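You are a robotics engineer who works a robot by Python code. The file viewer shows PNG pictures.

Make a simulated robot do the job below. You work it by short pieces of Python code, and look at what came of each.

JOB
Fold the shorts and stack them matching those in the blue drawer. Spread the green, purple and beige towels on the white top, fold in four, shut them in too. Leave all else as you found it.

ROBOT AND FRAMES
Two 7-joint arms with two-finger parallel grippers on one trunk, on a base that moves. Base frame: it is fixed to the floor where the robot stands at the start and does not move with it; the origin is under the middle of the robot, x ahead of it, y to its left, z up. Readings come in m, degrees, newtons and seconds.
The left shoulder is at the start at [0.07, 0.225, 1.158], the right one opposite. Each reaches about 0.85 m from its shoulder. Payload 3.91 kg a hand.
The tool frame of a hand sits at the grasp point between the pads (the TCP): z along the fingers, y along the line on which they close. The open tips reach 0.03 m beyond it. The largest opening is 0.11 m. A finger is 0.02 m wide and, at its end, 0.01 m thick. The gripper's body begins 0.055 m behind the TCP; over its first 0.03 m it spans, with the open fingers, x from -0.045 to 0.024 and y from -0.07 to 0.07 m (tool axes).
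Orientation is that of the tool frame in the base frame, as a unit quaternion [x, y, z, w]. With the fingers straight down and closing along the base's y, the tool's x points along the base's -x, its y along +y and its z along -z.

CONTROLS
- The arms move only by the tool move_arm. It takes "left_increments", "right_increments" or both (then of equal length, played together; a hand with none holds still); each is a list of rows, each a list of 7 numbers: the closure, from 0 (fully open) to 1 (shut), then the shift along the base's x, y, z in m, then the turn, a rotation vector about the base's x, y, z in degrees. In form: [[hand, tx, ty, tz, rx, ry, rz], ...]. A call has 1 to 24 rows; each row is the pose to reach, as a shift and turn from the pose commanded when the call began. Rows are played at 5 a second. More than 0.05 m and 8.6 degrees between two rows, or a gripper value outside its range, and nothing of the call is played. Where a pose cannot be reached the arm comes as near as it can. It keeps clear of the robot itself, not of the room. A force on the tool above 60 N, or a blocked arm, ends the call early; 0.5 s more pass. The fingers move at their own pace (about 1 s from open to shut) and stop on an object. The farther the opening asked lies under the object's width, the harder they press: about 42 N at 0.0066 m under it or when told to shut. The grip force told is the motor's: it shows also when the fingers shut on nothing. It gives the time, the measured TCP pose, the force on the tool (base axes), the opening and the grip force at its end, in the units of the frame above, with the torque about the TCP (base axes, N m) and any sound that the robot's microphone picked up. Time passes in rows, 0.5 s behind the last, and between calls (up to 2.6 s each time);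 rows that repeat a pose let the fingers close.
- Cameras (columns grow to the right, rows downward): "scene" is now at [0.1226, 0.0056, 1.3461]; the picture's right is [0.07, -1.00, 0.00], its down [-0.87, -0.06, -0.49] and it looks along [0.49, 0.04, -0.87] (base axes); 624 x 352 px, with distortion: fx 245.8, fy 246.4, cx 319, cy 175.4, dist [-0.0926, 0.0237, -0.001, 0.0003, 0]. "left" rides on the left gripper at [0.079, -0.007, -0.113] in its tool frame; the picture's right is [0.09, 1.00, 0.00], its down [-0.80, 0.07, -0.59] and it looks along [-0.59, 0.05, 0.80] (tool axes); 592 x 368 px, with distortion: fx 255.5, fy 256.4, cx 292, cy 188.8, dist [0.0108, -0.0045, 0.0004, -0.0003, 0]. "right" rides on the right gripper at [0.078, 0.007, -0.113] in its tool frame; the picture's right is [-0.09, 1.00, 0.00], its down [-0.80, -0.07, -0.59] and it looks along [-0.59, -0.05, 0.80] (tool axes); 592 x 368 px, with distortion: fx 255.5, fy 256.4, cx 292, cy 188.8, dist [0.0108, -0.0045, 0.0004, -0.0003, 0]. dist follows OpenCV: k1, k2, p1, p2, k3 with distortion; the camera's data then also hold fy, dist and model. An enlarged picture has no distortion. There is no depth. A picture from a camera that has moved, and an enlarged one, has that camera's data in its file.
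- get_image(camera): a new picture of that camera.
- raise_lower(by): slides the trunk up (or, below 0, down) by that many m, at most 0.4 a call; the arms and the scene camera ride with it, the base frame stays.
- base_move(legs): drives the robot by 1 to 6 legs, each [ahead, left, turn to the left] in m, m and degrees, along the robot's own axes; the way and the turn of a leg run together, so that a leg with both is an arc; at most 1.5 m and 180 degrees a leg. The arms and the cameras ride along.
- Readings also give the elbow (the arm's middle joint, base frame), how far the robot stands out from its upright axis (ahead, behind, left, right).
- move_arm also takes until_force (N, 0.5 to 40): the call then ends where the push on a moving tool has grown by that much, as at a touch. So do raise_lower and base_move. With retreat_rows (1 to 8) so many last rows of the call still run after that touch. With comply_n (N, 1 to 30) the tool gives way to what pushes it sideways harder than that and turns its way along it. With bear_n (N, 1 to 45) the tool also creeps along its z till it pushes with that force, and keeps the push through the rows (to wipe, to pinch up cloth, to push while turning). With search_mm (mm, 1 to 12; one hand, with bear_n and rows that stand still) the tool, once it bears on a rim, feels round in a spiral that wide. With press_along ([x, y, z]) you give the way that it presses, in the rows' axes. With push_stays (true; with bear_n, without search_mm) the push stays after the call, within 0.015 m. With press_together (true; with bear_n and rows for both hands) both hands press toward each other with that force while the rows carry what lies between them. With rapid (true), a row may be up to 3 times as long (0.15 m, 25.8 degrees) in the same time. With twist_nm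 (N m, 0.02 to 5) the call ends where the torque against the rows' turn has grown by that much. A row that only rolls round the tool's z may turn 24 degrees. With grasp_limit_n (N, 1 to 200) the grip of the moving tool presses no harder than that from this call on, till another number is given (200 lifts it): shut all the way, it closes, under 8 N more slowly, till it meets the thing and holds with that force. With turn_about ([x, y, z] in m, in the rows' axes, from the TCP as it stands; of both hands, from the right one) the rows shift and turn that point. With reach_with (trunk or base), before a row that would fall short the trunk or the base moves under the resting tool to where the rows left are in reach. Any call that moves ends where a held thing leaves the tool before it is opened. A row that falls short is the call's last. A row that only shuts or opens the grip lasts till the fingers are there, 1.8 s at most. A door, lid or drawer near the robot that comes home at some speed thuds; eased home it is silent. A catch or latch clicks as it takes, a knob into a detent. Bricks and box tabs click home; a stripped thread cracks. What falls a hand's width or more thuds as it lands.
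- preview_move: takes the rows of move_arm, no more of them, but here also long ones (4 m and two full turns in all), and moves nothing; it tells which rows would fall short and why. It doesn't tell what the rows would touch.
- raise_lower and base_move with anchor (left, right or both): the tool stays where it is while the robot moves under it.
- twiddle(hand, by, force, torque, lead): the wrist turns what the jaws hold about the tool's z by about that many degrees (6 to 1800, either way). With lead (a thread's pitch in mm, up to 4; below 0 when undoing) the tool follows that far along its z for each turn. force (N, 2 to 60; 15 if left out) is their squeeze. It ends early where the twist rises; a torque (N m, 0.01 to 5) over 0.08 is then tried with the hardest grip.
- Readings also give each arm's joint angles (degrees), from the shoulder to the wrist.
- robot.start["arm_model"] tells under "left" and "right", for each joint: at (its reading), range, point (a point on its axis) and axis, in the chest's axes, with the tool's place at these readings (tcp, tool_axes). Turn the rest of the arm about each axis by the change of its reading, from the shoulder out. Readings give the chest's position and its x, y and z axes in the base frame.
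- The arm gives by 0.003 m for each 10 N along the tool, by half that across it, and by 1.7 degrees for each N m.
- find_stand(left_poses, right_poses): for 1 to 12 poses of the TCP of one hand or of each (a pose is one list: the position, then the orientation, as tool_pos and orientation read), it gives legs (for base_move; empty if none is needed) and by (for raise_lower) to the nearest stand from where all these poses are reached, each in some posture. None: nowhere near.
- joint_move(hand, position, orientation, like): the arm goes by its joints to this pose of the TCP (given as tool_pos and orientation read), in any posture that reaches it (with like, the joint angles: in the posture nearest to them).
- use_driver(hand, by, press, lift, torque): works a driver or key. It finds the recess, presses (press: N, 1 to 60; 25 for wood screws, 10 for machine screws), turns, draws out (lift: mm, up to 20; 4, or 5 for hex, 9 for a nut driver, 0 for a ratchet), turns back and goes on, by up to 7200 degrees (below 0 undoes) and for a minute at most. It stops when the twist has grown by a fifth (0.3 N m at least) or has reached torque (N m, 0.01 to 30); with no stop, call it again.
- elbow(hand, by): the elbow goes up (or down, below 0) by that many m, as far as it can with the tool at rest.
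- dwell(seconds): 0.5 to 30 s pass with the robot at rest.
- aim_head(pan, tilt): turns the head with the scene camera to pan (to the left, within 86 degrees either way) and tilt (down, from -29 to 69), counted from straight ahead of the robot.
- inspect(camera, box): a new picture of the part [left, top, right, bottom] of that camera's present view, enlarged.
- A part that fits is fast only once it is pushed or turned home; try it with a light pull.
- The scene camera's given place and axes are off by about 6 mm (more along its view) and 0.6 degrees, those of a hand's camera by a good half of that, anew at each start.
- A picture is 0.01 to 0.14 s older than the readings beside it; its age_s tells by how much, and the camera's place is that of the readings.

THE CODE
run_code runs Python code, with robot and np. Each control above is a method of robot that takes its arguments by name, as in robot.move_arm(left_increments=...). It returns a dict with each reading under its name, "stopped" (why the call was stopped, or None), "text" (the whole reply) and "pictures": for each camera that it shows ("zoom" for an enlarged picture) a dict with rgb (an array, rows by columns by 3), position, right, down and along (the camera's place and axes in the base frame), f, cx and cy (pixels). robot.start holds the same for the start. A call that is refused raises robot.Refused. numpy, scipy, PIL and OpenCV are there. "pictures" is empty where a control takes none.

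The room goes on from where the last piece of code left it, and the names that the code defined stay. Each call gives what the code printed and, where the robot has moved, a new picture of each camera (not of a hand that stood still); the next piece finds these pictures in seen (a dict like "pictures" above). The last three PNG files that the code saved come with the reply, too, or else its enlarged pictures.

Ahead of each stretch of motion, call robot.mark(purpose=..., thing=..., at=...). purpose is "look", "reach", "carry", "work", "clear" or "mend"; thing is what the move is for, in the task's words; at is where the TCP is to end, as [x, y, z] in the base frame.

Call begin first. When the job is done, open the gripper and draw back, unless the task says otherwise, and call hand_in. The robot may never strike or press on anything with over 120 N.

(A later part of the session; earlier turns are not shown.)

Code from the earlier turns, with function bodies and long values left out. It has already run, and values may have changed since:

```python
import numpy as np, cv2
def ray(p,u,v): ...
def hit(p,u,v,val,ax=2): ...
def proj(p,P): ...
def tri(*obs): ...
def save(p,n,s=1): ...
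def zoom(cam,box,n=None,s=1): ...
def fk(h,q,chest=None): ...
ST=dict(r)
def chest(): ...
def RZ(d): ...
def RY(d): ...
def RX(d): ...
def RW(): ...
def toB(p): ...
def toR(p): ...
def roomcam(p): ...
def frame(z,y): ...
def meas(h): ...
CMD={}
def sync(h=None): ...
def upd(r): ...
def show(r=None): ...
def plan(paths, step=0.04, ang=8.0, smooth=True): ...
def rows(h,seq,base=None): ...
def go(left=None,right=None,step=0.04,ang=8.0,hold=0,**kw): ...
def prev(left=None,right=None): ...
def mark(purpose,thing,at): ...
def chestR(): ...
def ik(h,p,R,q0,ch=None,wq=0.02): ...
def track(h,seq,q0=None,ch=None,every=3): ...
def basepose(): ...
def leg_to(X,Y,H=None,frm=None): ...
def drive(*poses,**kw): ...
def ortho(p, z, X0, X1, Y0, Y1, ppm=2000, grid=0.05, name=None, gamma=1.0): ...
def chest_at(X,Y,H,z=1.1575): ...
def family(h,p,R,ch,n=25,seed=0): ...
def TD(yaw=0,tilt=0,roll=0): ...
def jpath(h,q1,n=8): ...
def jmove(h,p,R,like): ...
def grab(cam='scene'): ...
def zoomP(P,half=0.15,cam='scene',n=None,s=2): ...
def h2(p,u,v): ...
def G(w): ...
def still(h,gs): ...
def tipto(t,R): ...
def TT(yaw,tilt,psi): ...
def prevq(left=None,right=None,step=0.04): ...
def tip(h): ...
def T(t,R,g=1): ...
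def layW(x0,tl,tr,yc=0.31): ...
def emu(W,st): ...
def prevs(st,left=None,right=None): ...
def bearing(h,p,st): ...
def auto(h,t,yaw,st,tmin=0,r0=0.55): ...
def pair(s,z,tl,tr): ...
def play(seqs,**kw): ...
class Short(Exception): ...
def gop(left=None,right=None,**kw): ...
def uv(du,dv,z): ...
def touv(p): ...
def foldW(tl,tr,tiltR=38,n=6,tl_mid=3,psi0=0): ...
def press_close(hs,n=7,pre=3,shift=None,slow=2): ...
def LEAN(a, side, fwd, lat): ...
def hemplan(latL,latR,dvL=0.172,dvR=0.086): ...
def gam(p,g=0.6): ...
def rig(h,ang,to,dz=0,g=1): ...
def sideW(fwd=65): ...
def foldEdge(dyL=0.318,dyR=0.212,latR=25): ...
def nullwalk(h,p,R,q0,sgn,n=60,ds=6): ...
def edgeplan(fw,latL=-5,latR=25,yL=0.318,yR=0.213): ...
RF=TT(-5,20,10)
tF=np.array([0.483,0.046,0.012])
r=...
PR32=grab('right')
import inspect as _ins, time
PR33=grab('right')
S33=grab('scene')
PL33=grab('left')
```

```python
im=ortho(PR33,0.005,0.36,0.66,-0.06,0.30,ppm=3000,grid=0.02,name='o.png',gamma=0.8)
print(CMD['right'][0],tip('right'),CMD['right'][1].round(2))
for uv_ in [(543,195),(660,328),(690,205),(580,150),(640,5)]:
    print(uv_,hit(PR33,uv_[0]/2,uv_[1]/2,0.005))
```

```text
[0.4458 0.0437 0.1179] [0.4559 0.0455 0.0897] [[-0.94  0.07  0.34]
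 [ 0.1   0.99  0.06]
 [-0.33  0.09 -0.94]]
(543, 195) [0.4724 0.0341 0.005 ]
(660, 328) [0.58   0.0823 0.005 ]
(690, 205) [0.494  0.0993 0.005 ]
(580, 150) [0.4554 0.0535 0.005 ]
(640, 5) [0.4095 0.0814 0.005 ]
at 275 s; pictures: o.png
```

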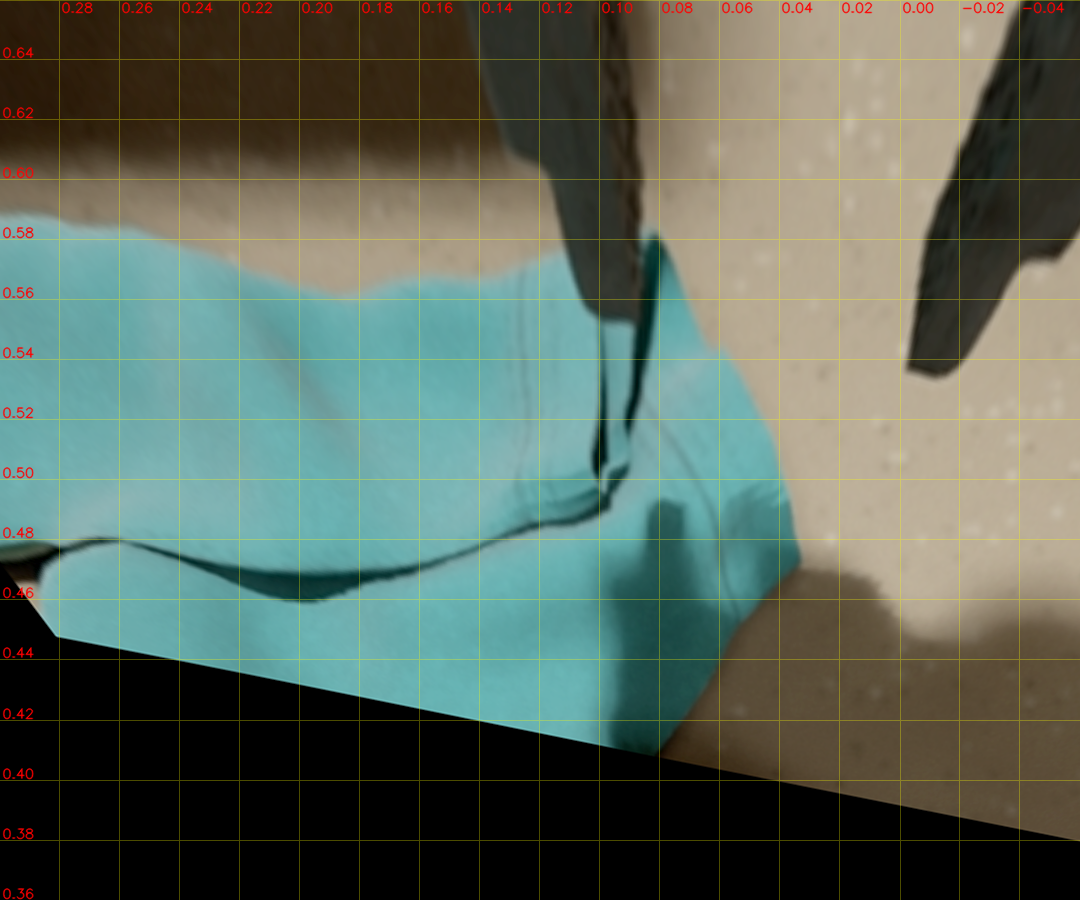

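```python
RF=TT(8,20,8)
tF=np.array([0.486,0.050,0.011])
print(prevq(right=[T(tF+[0,0,0.02],RF,G(0.045)),T(tF,RF,G(0.045))]))
mark('mend','shorts',tipto(tF,RF))
r=gop(right=[T(tF+[-0.004,0,0.025],RF,G(0.045)),T(tF,RF,G(0.045))],step=[0.035,0.015])
r=press_close(['right']); show(r)
print(tip('right'))
```

```text
every row is in reach
  > right joints allow a turn about the tool's z of: [120.0, -350.0]
left p [0.39   0.3725 0.2307] z [ 0.7  -0.08 -0.71] y [0.71 0.   0.7 ] F [3.4, 1.9, 0.5] w 0.0701 gf 0.1 q [-15.2, 25.6, 0.1, 114.3, -42.2, -38.0, -51.7] el [-0.09  0.36  0.36]
right p [0.476  0.05   0.0345] z [ 0.34  0.05 -0.94] y [-0.14  0.99 -0.  ] F [1.9, 0.1, 7.1] w 0.0041 gf 11.6 q [29.7, 33.3, -77.0, 82.0, -26.9, -52.9, 112.2] el [ 0.35 -0.25  0.41]
t 283.6 base [0.0236 0.0169] 21.8 chest z 0.6304 [0.52, 0.26, 0.42, 0.45]
[0.4862 0.0514 0.0063]
at 284 s; pictures: scene, right
```

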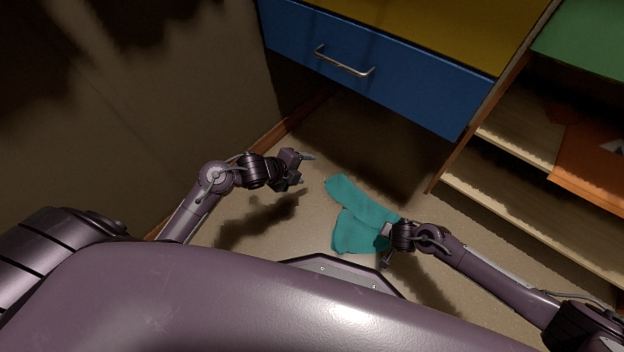

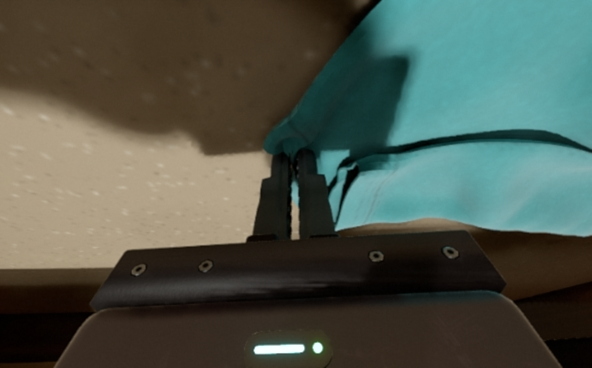

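```python
mark('mend','shorts',[0.42,0.08,0.30])
p0,R0=CMD['right']
r=gop(right=[(p0+[-0.002,0,0.012],R0,1),(p0+[-0.02,0.005,0.09],R0,1)],step=[0.006,0.02]); show(r)
PR34=grab('right'); save(PR34,'PR34.png',2)
```

```text
> right joints allow a turn about the tool's z of: [140.0, -360.0]
left p [0.39   0.3724 0.2307] z [ 0.7  -0.08 -0.71] y [0.71 0.   0.7 ] F [3.5, 2.0, 0.6] w 0.0701 gf 0.1 q [-15.2, 25.6, 0.1, 114.4, -42.3, -38.0, -51.6] el [-0.09  0.36  0.36]
right p [0.4557 0.0531 0.1225] z [ 0.34  0.04 -0.94] y [-0.14  0.99 -0.  ] F [1.9, 2.7, 2.9] w 0.0035 gf 8.8 q [25.0, 36.9, -62.6, 99.7, -49.3, -64.6, 124.3] el [ 0.34 -0.27  0.41]
t 285.5 base [0.0236 0.0169] 21.8 chest z 0.6298 [0.52, 0.26, 0.42, 0.47]
at 286 s; pictures: scene, right, PR34.png
```

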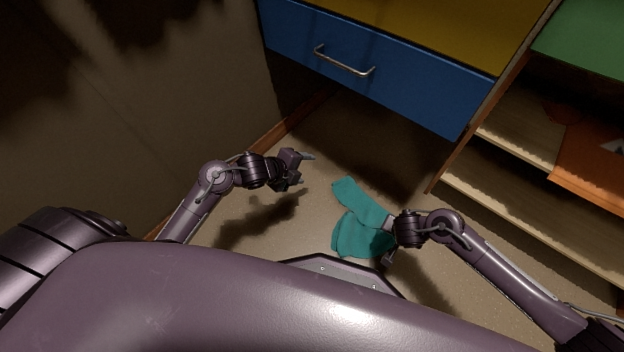

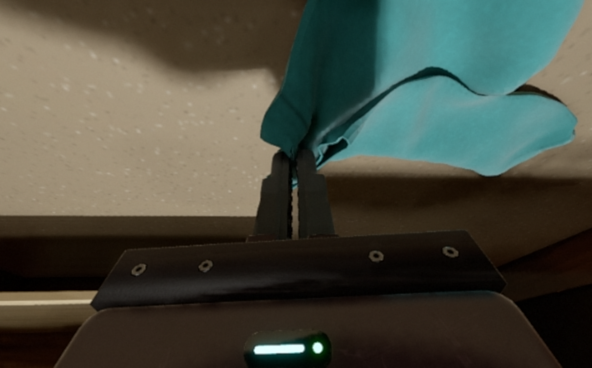

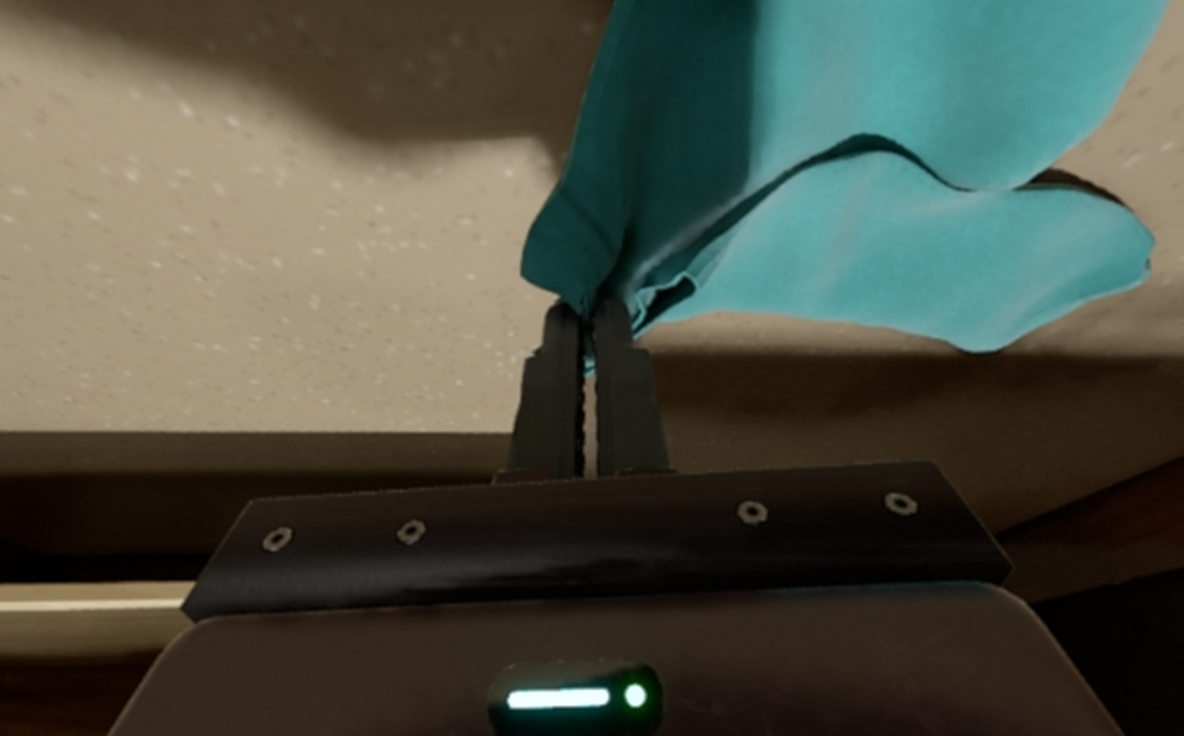

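```python
mark('mend','shorts',[0.456,0.053,0.78])
r=upd(robot.raise_lower(by=0.4)); sync(); show(r)
if ST['right_grip_width']>0.002 and not r['stopped']:
    r=upd(robot.raise_lower(by=0.26)); sync(); show(r)
```

```text
left p [0.3903 0.3725 0.6298] z [ 0.7  -0.08 -0.71] y [0.71 0.   0.7 ] F [3.1, 1.3, -1.2] w 0.0701 gf 0.1 q [-15.3, 25.6, 0.0, 114.3, -42.0, -37.9, -51.8] el [-0.09  0.36  0.76]
right p [0.4563 0.0539 0.5223] z [ 0.34  0.04 -0.94] y [-0.14  0.99 -0.  ] F [1.3, 1.8, 1.0] w 0.0035 gf 8.2 q [25.1, 36.9, -62.7, 99.6, -49.1, -64.6, 124.2] el [ 0.34 -0.27  0.81]
t 290.8 base [0.0236 0.0169] 21.8 chest z 1.0304 [0.52, 0.26, 0.42, 0.47]
left p [0.3911 0.373  0.8895] z [ 0.7  -0.08 -0.71] y [0.71 0.   0.7 ] F [2.2, 1.9, -0.1] w 0.0701 gf 0.1 q [-15.4, 25.7, 0.0, 114.4, -42.0, -37.9, -51.8] el [-0.09  0.36  1.02]
right p [0.4568 0.0538 0.7818] z [ 0.34  0.04 -0.94] y [-0.14  0.99 -0.  ] F [1.4, 0.2, 1.3] w 0.0035 gf 8.2 q [25.0, 36.9, -62.7, 99.6, -49.1, -64.6, 124.2] el [ 0.34 -0.27  1.07]
t 294.6 base [0.0236 0.0169] 21.8 chest z 1.2899 [0.52, 0.26, 0.42, 0.47]
at 295 s; pictures: scene, right, left
```

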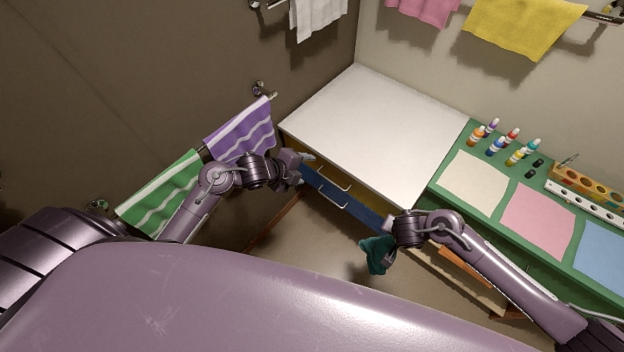

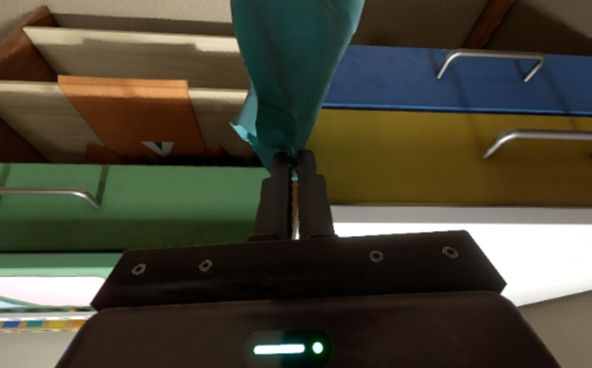

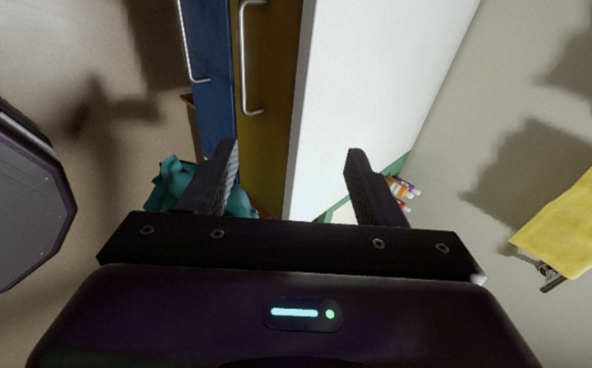

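```python
Rr1=LEAN(0,-1,35,30)
path=[T([0.47,0.10,1.0],TT(55,30,25)),T([0.55,0.17,1.13],LEAN(0,-1,33,28)),T([0.62,0.21,1.15],Rr1)]
print(prevq(right=path))
mark('mend','shorts',path[-1][0])
r=gop(right=path,step=0.028,hold=2); show(r)
S34=grab('scene'); save(S34,'S34.png',2)
PL34=grab('left'); save(PL34,'PL34.png',2)
```

```text
every row is in reach
  > right joints allow a turn about the tool's z of: [100.0, -270.0]
left p [0.3907 0.3727 0.8902] z [ 0.7  -0.08 -0.71] y [0.71 0.   0.7 ] F [1.9, 1.7, -0.3] w 0.0701 gf 0.1 q [-15.6, 25.7, 0.1, 114.6, -41.9, -37.9, -51.8] el [-0.09  0.36  1.02]
right p [0.6053 0.1954 1.1722] z [ 0.49  0.5  -0.71] y [-0.82  0.   -0.57] F [2.0, 0.4, 1.3] w 0.0036 gf 9.2 q [110.8, 36.3, -101.2, 103.9, -54.8, -14.9, 79.0] el [ 0.46 -0.23  1.38]
t 299.5 base [0.0236 0.0169] 21.8 chest z 1.2902 [0.63, 0.26, 0.42, 0.46]
at 300 s; pictures: scene, right, S34.png, PL34.png
```

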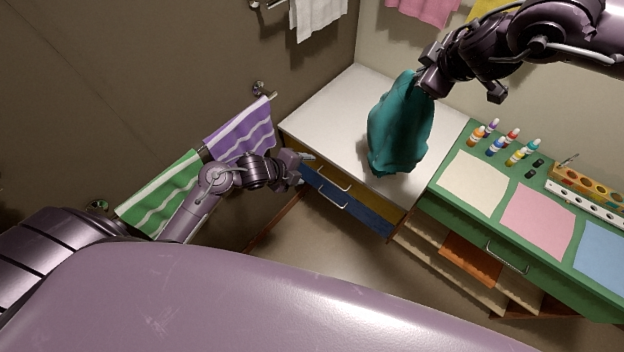

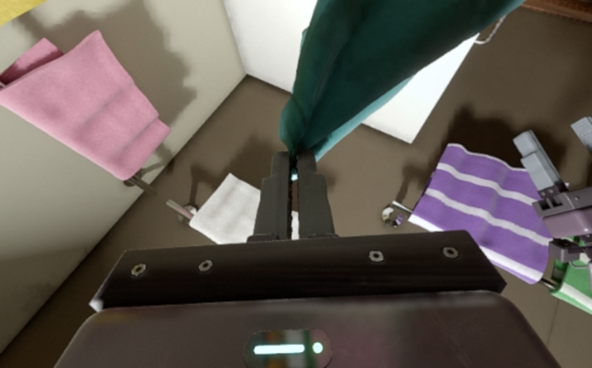

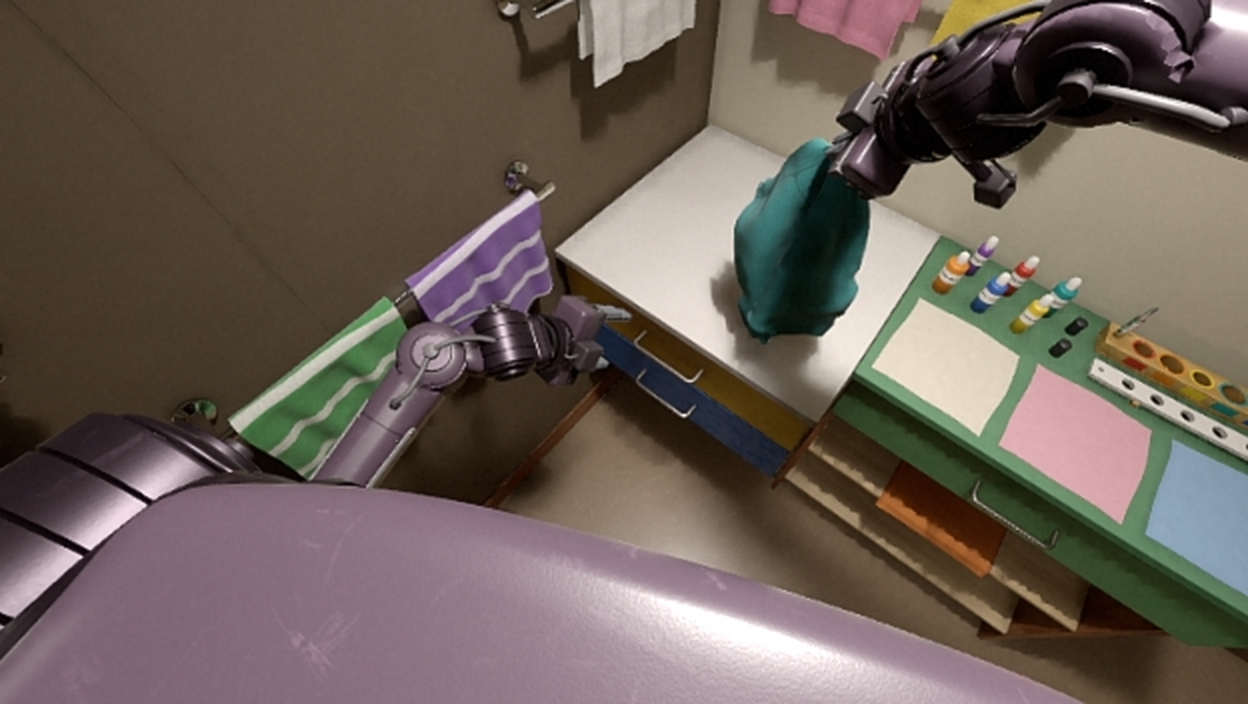

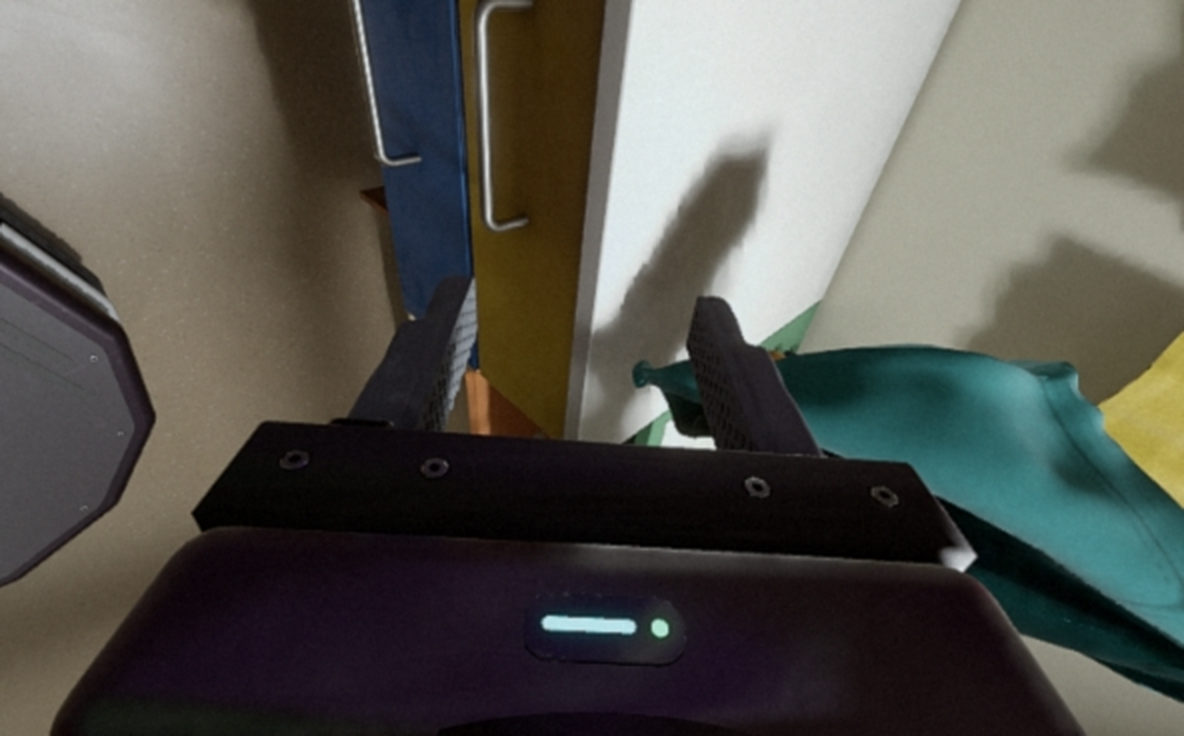

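```python
Za=roomcam(zoom('scene',[345,55,465,185],None,1)); print(Za['rgb'].shape)
Zb=roomcam(zoom('left',[430,130,592,330],None,1)); print(Zb['rgb'].shape)
def sv(p,n,s=2,g=0.6):
    im=(255*(p['rgb']/255.)**g).astype(np.uint8); save(im,n,s)
sv(Za,'Za.png',2); sv(Zb,'Zb.png',2)
Zc=roomcam(zoom('right',[230,0,530,200],None,1)); sv(Zc,'Zc.png',2,0.5)
```

```text
(350, 624, 3)
(373, 592, 3)
at 303 s; pictures: Za.png, Zb.png, Zc.png
```

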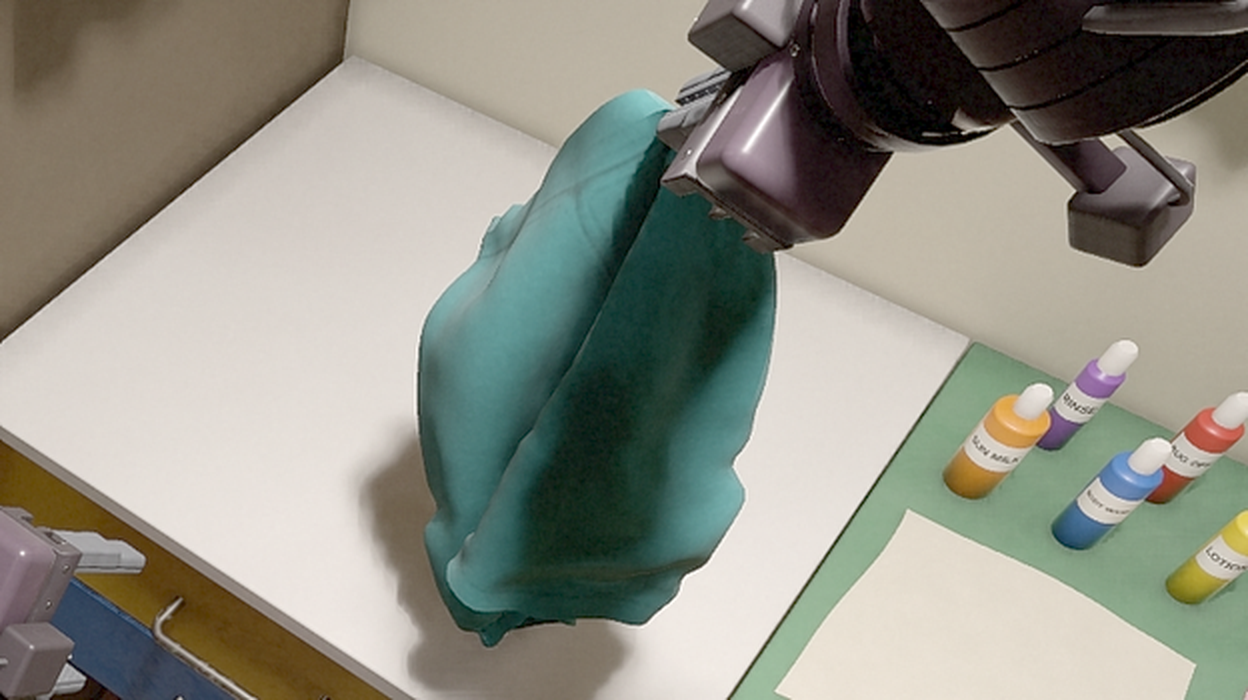

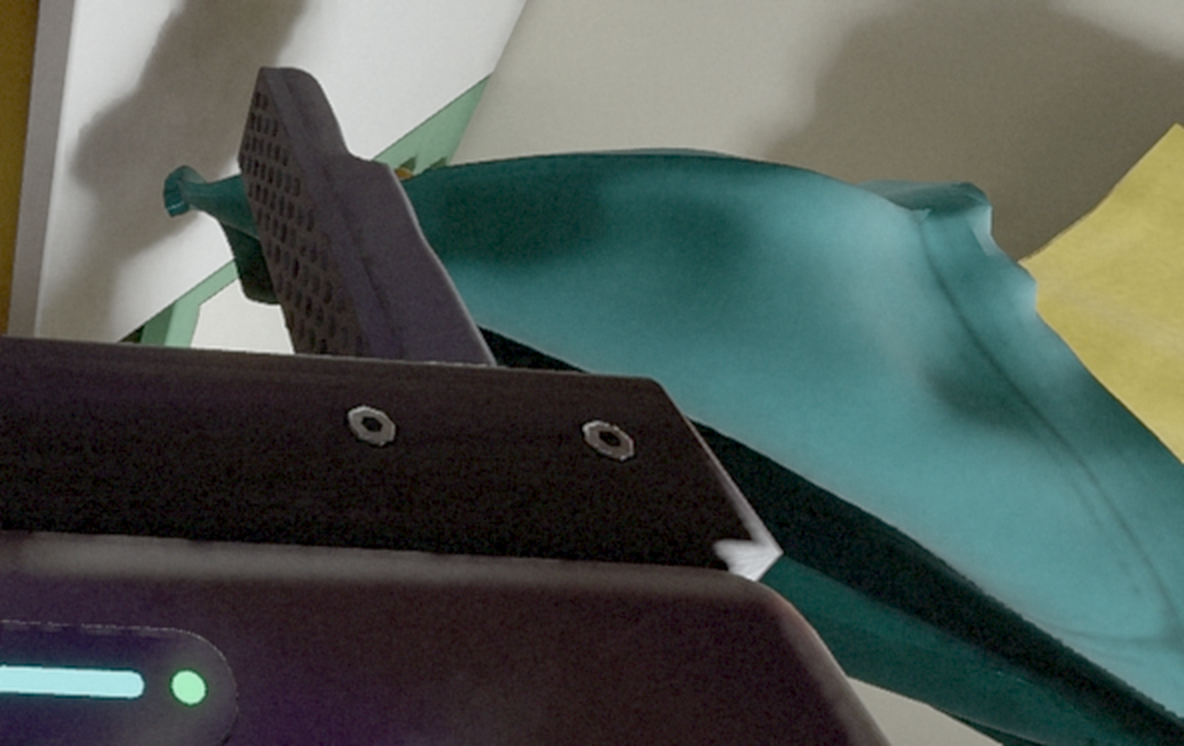

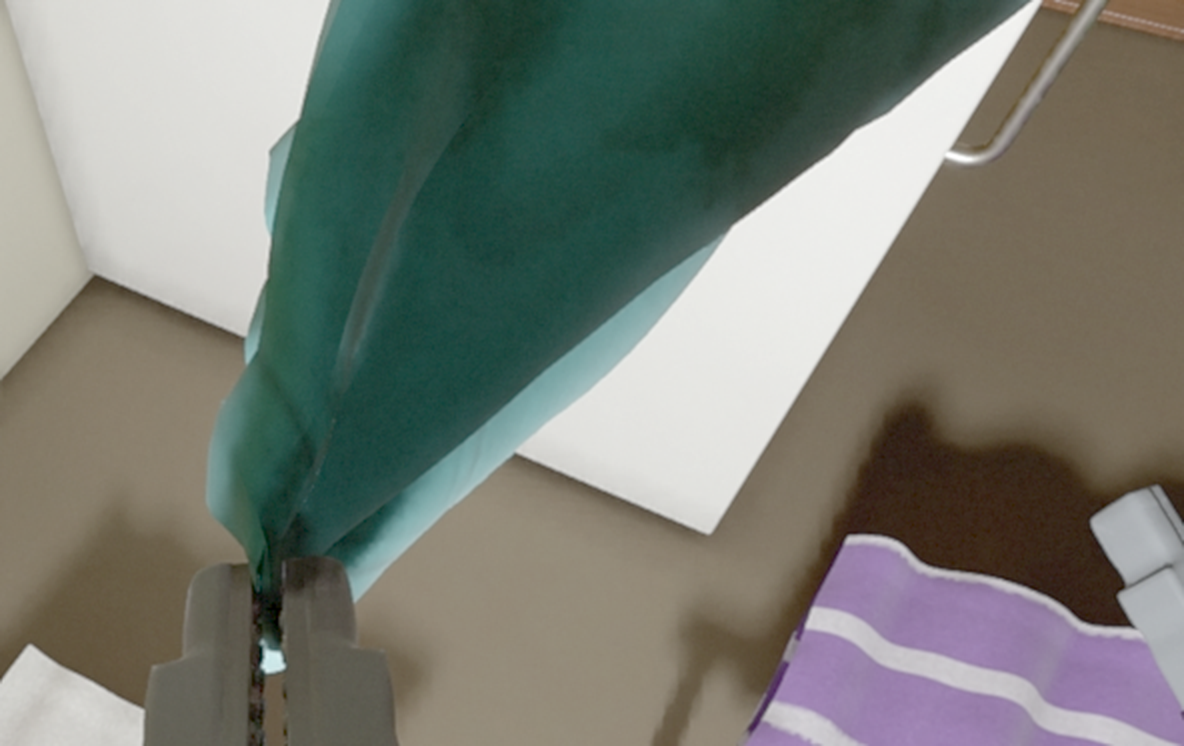

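```python
def h2(p,u,v): return (p,u/2,v/2)
for a_,b_ in [((495,218),(975,187)),((482,245),(975,187)),((520,203),(1030,275)),((495,218),(1030,275)),((490,642),(178,192))]:
    print(a_,b_,tri(h2(Za,*a_),h2(Zb,*b_)))
for a_,c_ in [((495,218),(272,148)),((482,245),(272,148))]:
    print(a_,c_,tri(h2(Za,*a_),h2(Zc,*c_)))
print(tri(h2(Zb,975,187),h2(Zc,272,148)))
print(tri(h2(Zb,865,183),h2(Zc,272,148)))
print(tip('right'))
Zd=roomcam(zoom('scene',[365,80,405,115],None,1)); sv(Zd,'Zd.png',2)
Ze=roomcam(zoom('left',[495,165,575,225],None,1)); sv(Ze,'Ze.png',2)
```

```text
(495, 218) (975, 187) (array([0.6863, 0.3047, 1.0109]), [0.005138288007248543, 0.005138288007248396])
(482, 245) (975, 187) (array([0.6733, 0.306 , 1.0062]), [4.050242509314192e-05, 4.0502425093134155e-05])
(520, 203) (1030, 275) (array([0.6776, 0.2902, 1.0344]), [0.004559718762792426, 0.004559718762792672])
(495, 218) (1030, 275) (array([0.6635, 0.2964, 1.0312]), [0.003861012573430766, 0.003861012573430803])
(490, 642) (178, 192) (array([0.5991, 0.1995, 0.7881]), [0.003281797178997171, 0.0032817971789972297])
(495, 218) (272, 148) (array([0.7757, 0.3405, 0.929 ]), [0.00973846041483866, 0.009738460414838794])
(482, 245) (272, 148) (array([0.7825, 0.3498, 0.9082]), [0.0017043842747585937, 0.001704384274758554])
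(array([0.7219, 0.2766, 1.0042]), [0.011568861442166432, 0.011568861442166277])
(array([0.7226, 0.2721, 0.9892]), [0.0021583335829412067, 0.0021583335829412926])
[0.62 0.21 1.15]
at 306 s; pictures: Zd.png, Ze.png
```

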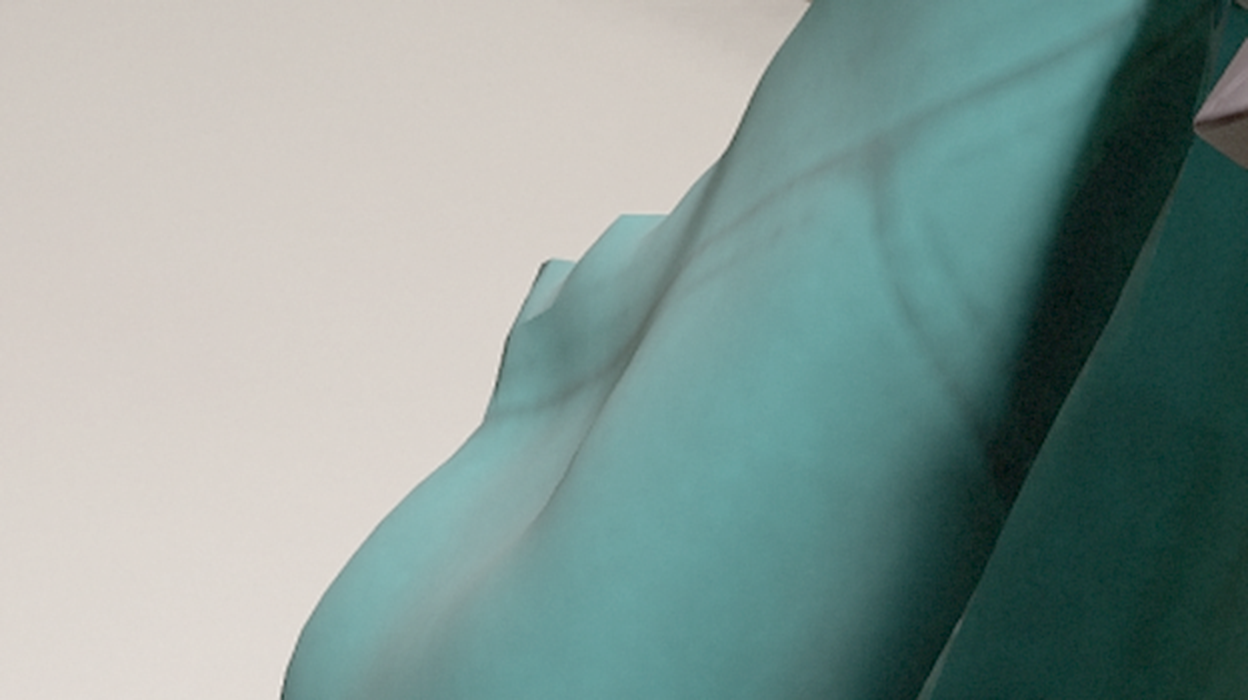

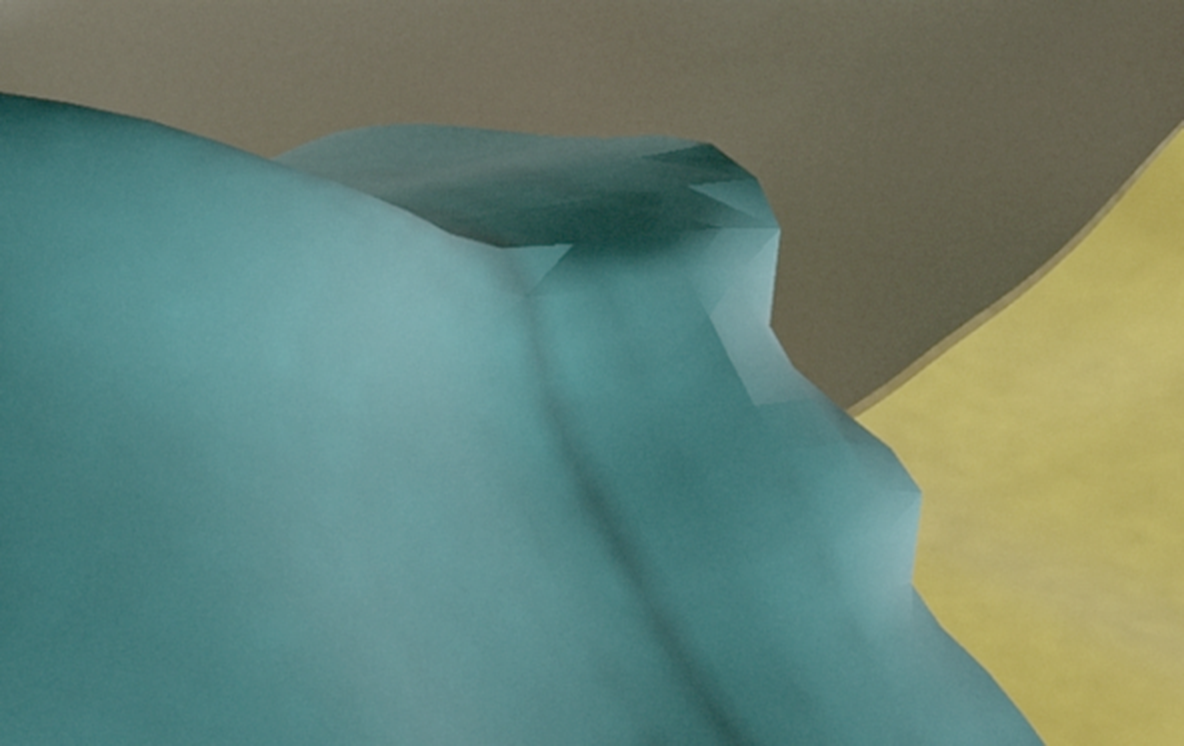

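```python
print(tri(h2(Zd,548,260),h2(Ze,710,143)),tri(h2(Zd,525,320),h2(Ze,778,230)),tri(h2(Zd,620,215),h2(Ze,920,490)),tri(h2(Zd,490,412),h2(Ze,510,250)),tri(h2(Zd,548,260),h2(Ze,778,230)),sep='\n')
for rot in (60,75):
    Rr2=RZ(rot)@Rr1
    print(rot,prevq(right=[T([0.60,0.17,1.15],Rr2)]))
for a_,f_,l_ in ((-35,15,-35),(-30,25,-30),(-20,25,-35),(-20,35,-35)):
    Rl=LEAN(a_,1,f_,l_); c=np.array([0.55,0.275,1.0])
    print(a_,f_,l_,Rl[:,2].round(2),prevq(left=[T(c-0.08*Rl[:,2],Rl,G(0.06)),T(c+0.02*Rl[:,2],Rl,G(0.06))]))
```

```text
(array([0.6853, 0.3096, 1.0106]), [0.0038074897358864384, 0.0038074897358866514])
(array([0.6713, 0.3075, 1.0143]), [0.00010064307262065213, 0.00010064307262049626])
(array([0.67  , 0.295 , 1.0365]), [0.00323223270685883, 0.003232232706859013])
(array([0.6619, 0.3033, 1.0019]), [0.003182854920191328, 0.0031828549201913447])
(array([0.6782, 0.3072, 1.0172]), [0.0030483959295811284, 0.0030483959295811054])
60 every row is in reach
75 every row is in reach
-35 15 -35 [-0.16 -0.59 -0.79] every row is in reach
-30 25 -30 [ 0.07 -0.62 -0.78] every row is in reach
-20 25 -35 [ 0.13 -0.66 -0.74] every row is in reach
-20 35 -35 [ 0.25 -0.7  -0.67] every row is in reach
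at 309 s; pictures: scene
```

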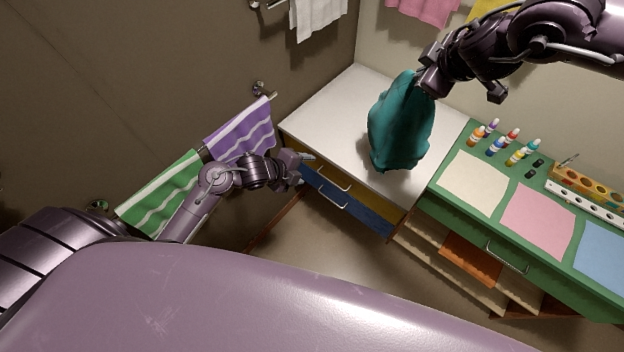

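```python
Rr2=RZ(70)@Rr1
Rl=LEAN(-25,1,25,-28); c=np.array([0.55,0.275,1.0])
Lp=[T([0.45,0.37,1.02],LEAN(-12,1,35,-15),G(0.06)),T(c-0.095*Rl[:,2],Rl,G(0.06))]
Rp=[T([0.61,0.19,1.15],RZ(35)@Rr1),T([0.60,0.17,1.15],Rr2)]
mark('mend','shorts',Lp[-1][0])
r=gop(left=Lp,right=Rp,ang=6,hold=3); show(r)
S35=grab('scene'); PL35=grab('left'); sv(PL35,'PL35.png',2,0.7)
Za=roomcam(zoom('scene',[335,70,455,190],None,1)); sv(Za,'Za.png',2)
```

```text
> left joints allow a turn about the tool's z of: [200.0, -190.0]
  > right joints allow a turn about the tool's z of: [190.0, -200.0]
left p [0.5316 0.3479 1.1008] z [ 0.14 -0.59 -0.8 ] y [ 0.82 -0.38  0.43] F [0.5, 1.2, 1.4] w 0.0601 gf 0.1 q [88.5, 32.9, -78.5, 63.4, -83.4, 28.2, -19.3] el [0.2  0.49 1.28]
right p [0.6093 0.1508 1.1719] z [-0.3   0.64 -0.71] y [-0.29 -0.77 -0.57] F [0.4, -1.0, 2.8] w 0.0037 gf 9.3 q [113.6, 37.9, -113.7, 78.8, -45.0, 51.7, 5.2] el [ 0.45 -0.24  1.38]
t 313.3 base [0.0236 0.0169] 21.8 chest z 1.288 [0.68, 0.26, 0.44, 0.47]
at 314 s; pictures: scene, right, left, PL35.png, Za.png
```

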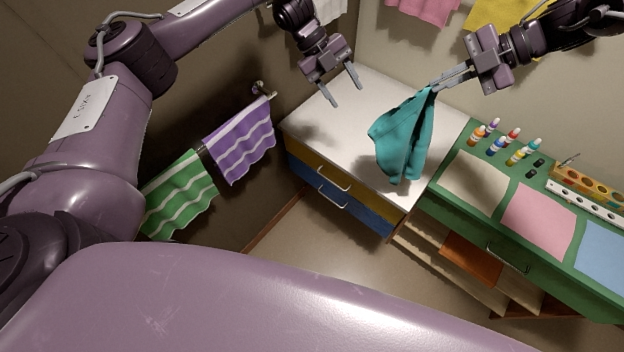

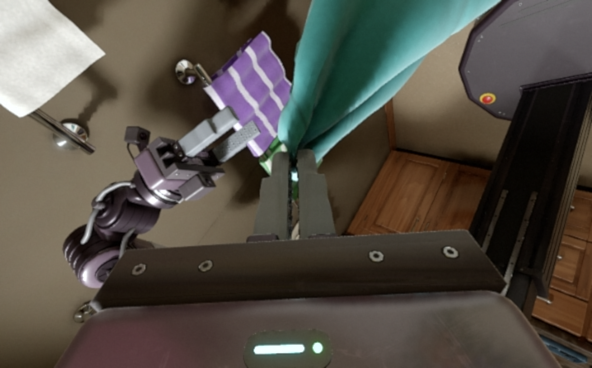

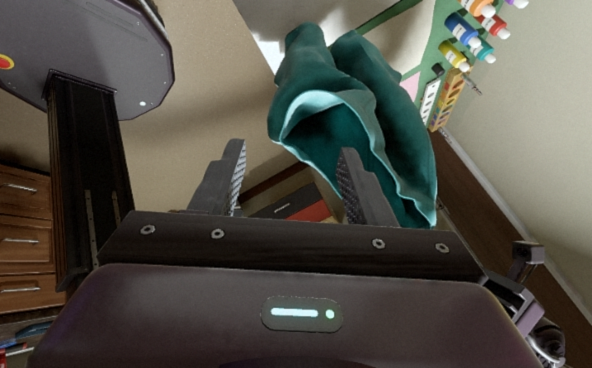

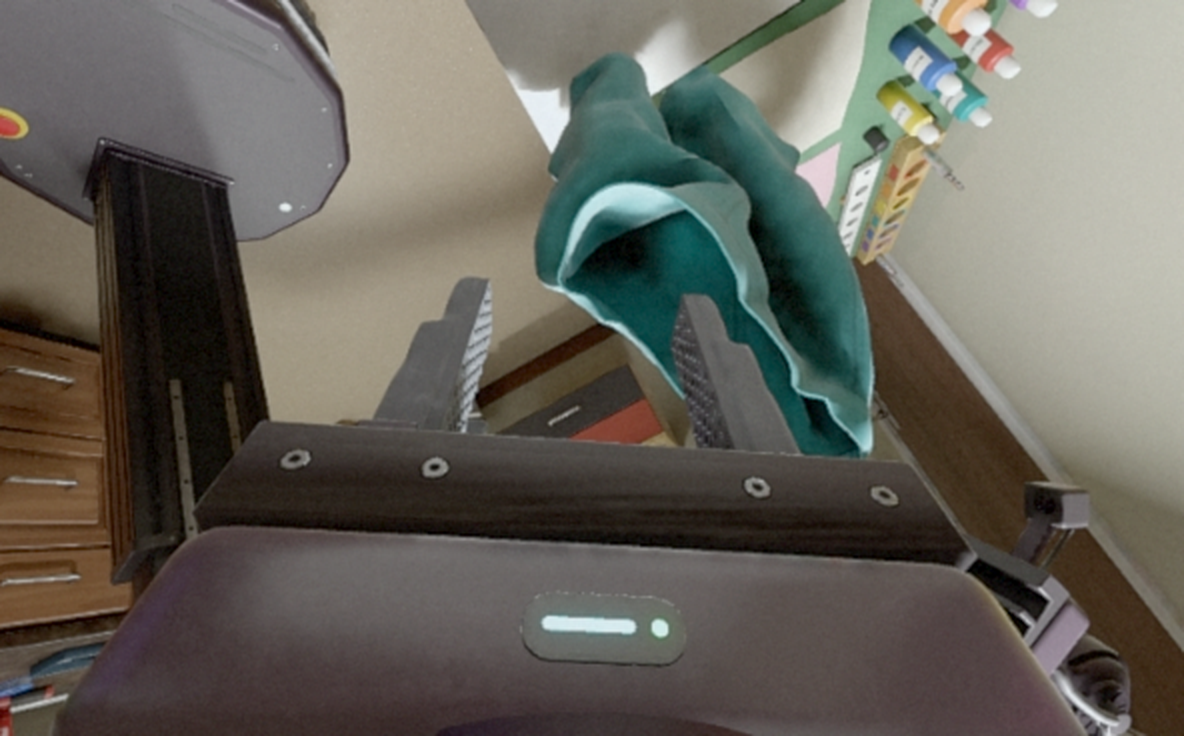

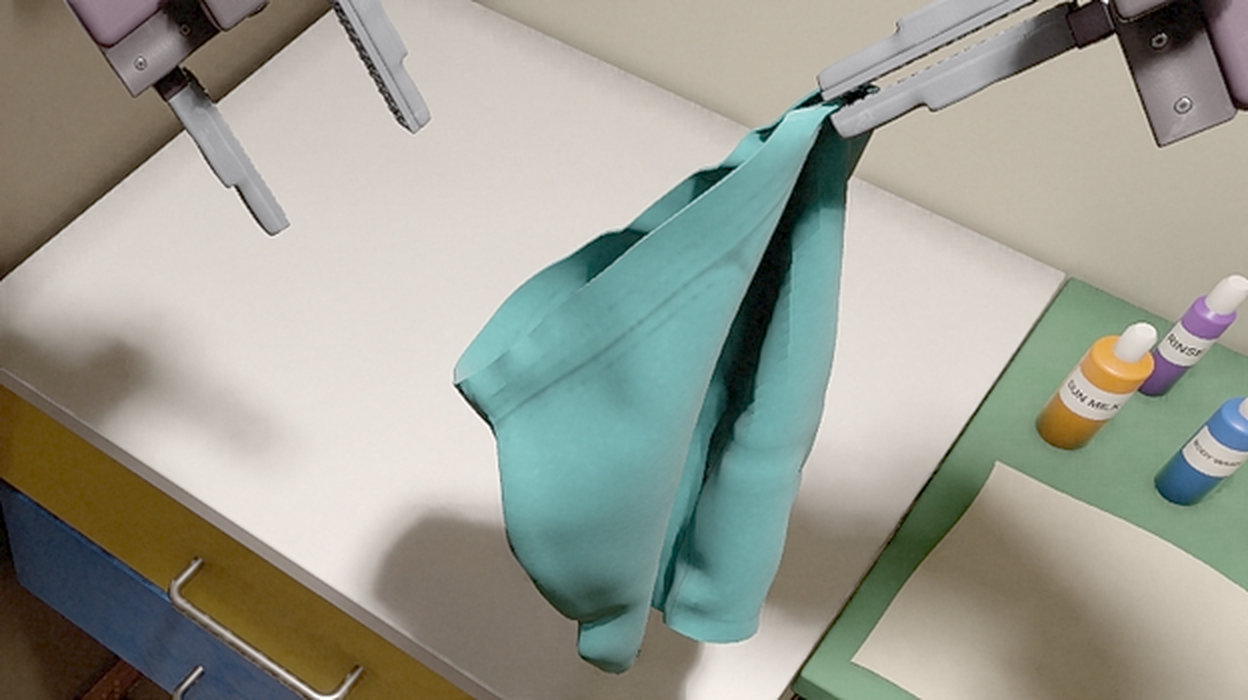

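```python
Zb=roomcam(zoom('left',[250,70,450,235],None,1)); sv(Zb,'Zb.png',2,0.6)
Zd=roomcam(zoom('scene',[360,85,430,150],None,1)); sv(Zd,'Zd.png',2,0.8)
K,e_=tri(h2(PL35,555,287),h2(Za,455,382)); print(K,e_,np.linalg.norm(K-tip('right')))
```

```text
[0.5202 0.2538 1.0188] [0.002161151188784029, 0.0021611511887840427] 0.17494327983799204
at 317 s; pictures: Zb.png, Zd.png
```

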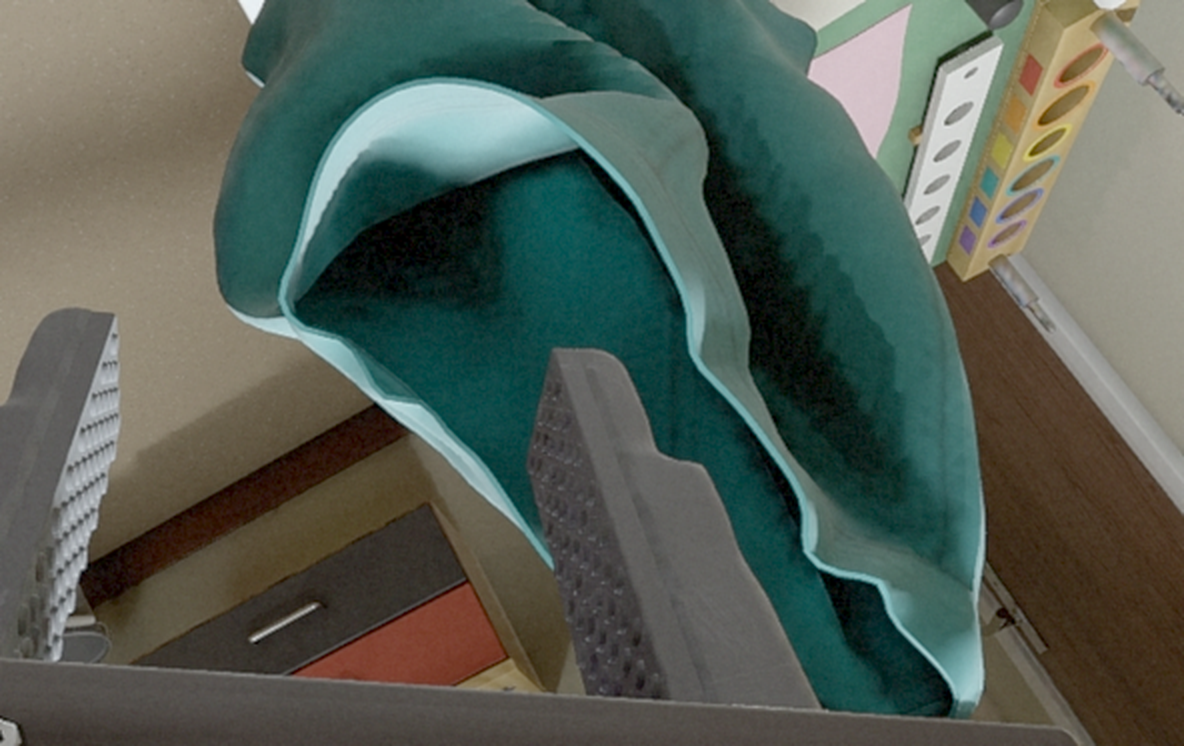

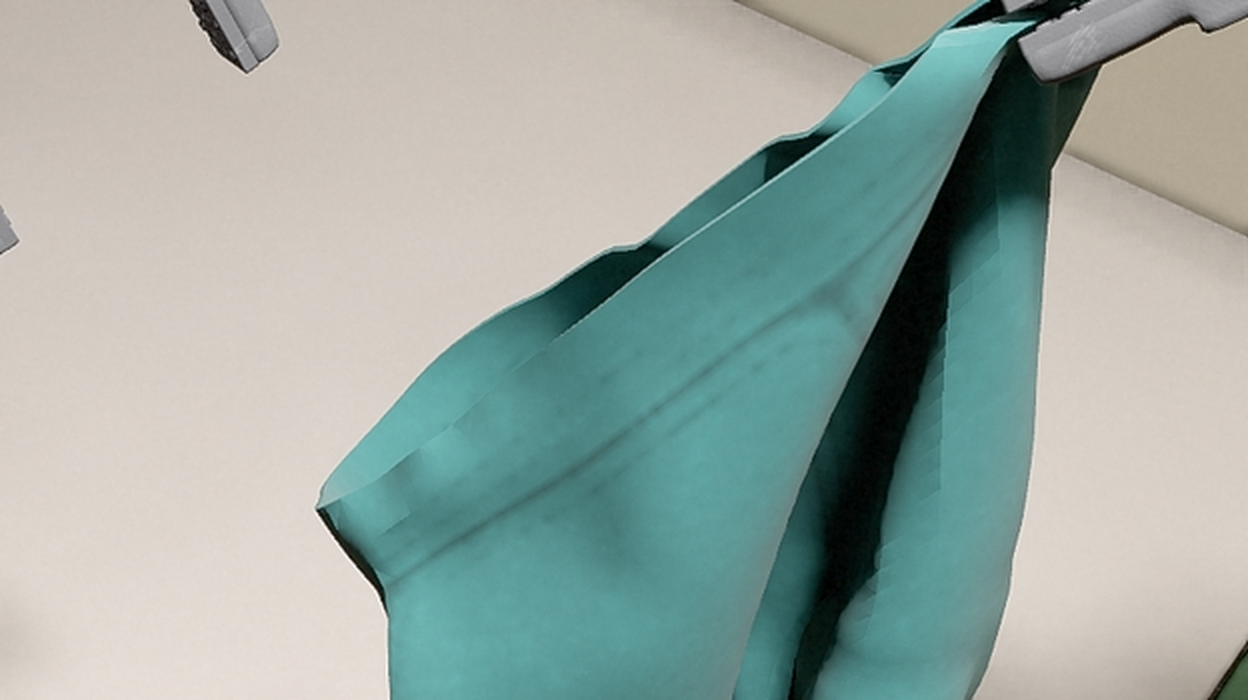

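```python
def dens(pl,n=20):
    pl=np.array(pl,float); return np.concatenate([np.linspace(pl[i],pl[i+1],n,endpoint=False) for i in range(len(pl)-1)]+[pl[-1:]])
def curve3(pa,ca,pb,cb,s=2):
    cb=dens(cb); out=[]
    for q in ca:
        best=min(((tri((pa,q[0]/s,q[1]/s),(pb,b[0]/s,b[1]/s)),i) for i,b in enumerate(cb)),key=lambda x:x[0][1][0])
        out.append((best[0][0],best[0][1][0],best[1]))
    return out
bd=[(318,508),(325,485),(370,435),(430,368),(480,325),(550,288),(610,248),(640,245),(700,195),(780,137),(808,135),(875,70),(920,55),(980,5)]
bb=[(285,305),(295,255),(312,185),(340,130),(385,92),(440,80),(500,87),(550,115),(600,165),(650,225),(685,295),(693,355),(750,420),(800,500),(808,555),(825,568),(880,582),(890,610),(950,680),(958,710)]
fb=[(285,305),(300,325),(335,342),(385,398),(420,405),(480,470),(550,560)]
fd=[(318,508),(380,480),(450,425),(560,335),(700,228),(850,125),(935,35)]
print(tri(h2(Zb,285,305),h2(Zd,318,508)),tri(h2(Zb,693,355),h2(Zd,625,246)),tri(h2(Zb,815,562),h2(Zd,795,135)),tri(h2(Zb,880,582),h2(Zd,875,70)),sep='\n')
for nm,a_,b_ in(('back',bb,bd),('front',fb,fd)):
    C=curve3(Zb,a_,Zd,b_); L_=0
    for i,(p,e_,j) in enumerate(C):
        if i: L_+=np.linalg.norm(p-C[i-1][0])
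        print(nm,a_[i],p.round(3),round(e_,4),j,round(L_,3))
```

```text
(array([0.5271, 0.259 , 1.0183]), [0.0013311799027368849, 0.0013311799027370262])
(array([0.5981, 0.2315, 1.0638]), [0.0024476741696141, 0.002447674169614064])
(array([0.6005, 0.2048, 1.1093]), [0.0015747978897086997, 0.0015747978897089347])
(array([0.6123, 0.1976, 1.12  ]), [0.003593375992423648, 0.003593375992423973])
back (285, 305) [0.527 0.259 1.018] 0.0013 0 0
back (295, 255) [0.534 0.262 1.01 ] 0.0011 0 0.011
back (312, 185) [0.544 0.266 1.   ] 0.0006 0 0.026
back (340, 130) [0.554 0.27  0.994] 0.0 12 0.038
back (385, 92) [0.566 0.271 0.993] 0.0002 28 0.05
back (440, 80) [0.577 0.27  0.997] 0.0002 41 0.062
back (500, 87) [0.586 0.268 1.004] 0.0 52 0.074
back (550, 115) [0.592 0.264 1.014] 0.0001 63 0.086
back (600, 165) [0.596 0.258 1.026] 0.0001 79 0.1
back (650, 225) [0.6   0.249 1.039] 0.0001 95 0.117
back (685, 295) [0.6   0.24  1.053] 0.0 109 0.133
back (693, 355) [0.596 0.235 1.063] 0.0001 116 0.145
back (750, 420) [0.601 0.223 1.078] 0.0 151 0.165
back (800, 500) [0.602 0.214 1.096] 0.0002 169 0.185
back (808, 555) [0.598 0.209 1.107] 0.0 176 0.198
back (825, 568) [0.6   0.206 1.11 ] 0.0 186 0.203
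back (880, 582) [0.61  0.2   1.117] 0.0001 211 0.216
back (890, 610) [0.609 0.198 1.123] 0.0001 216 0.222
back (950, 680) [0.614 0.186 1.141] 0.0001 253 0.244
back (958, 710) [0.612 0.183 1.148] 0.0001 260 0.251
front (285, 305) [0.527 0.259 1.018] 0.0013 0 0
front (300, 325) [0.527 0.257 1.022] 0.0002 2 0.005
front (335, 342) [0.531 0.252 1.027] 0.0001 12 0.013
front (385, 398) [0.535 0.243 1.041] 0.0002 28 0.029
front (420, 405) [0.541 0.24  1.045] 0.0002 36 0.037
front (480, 470) [0.545 0.232 1.062] 0.0001 48 0.057
front (550, 560) [0.549 0.221 1.084] 0.0004 61 0.082
at 317 s; pictures: none, as the robot has not moved
```

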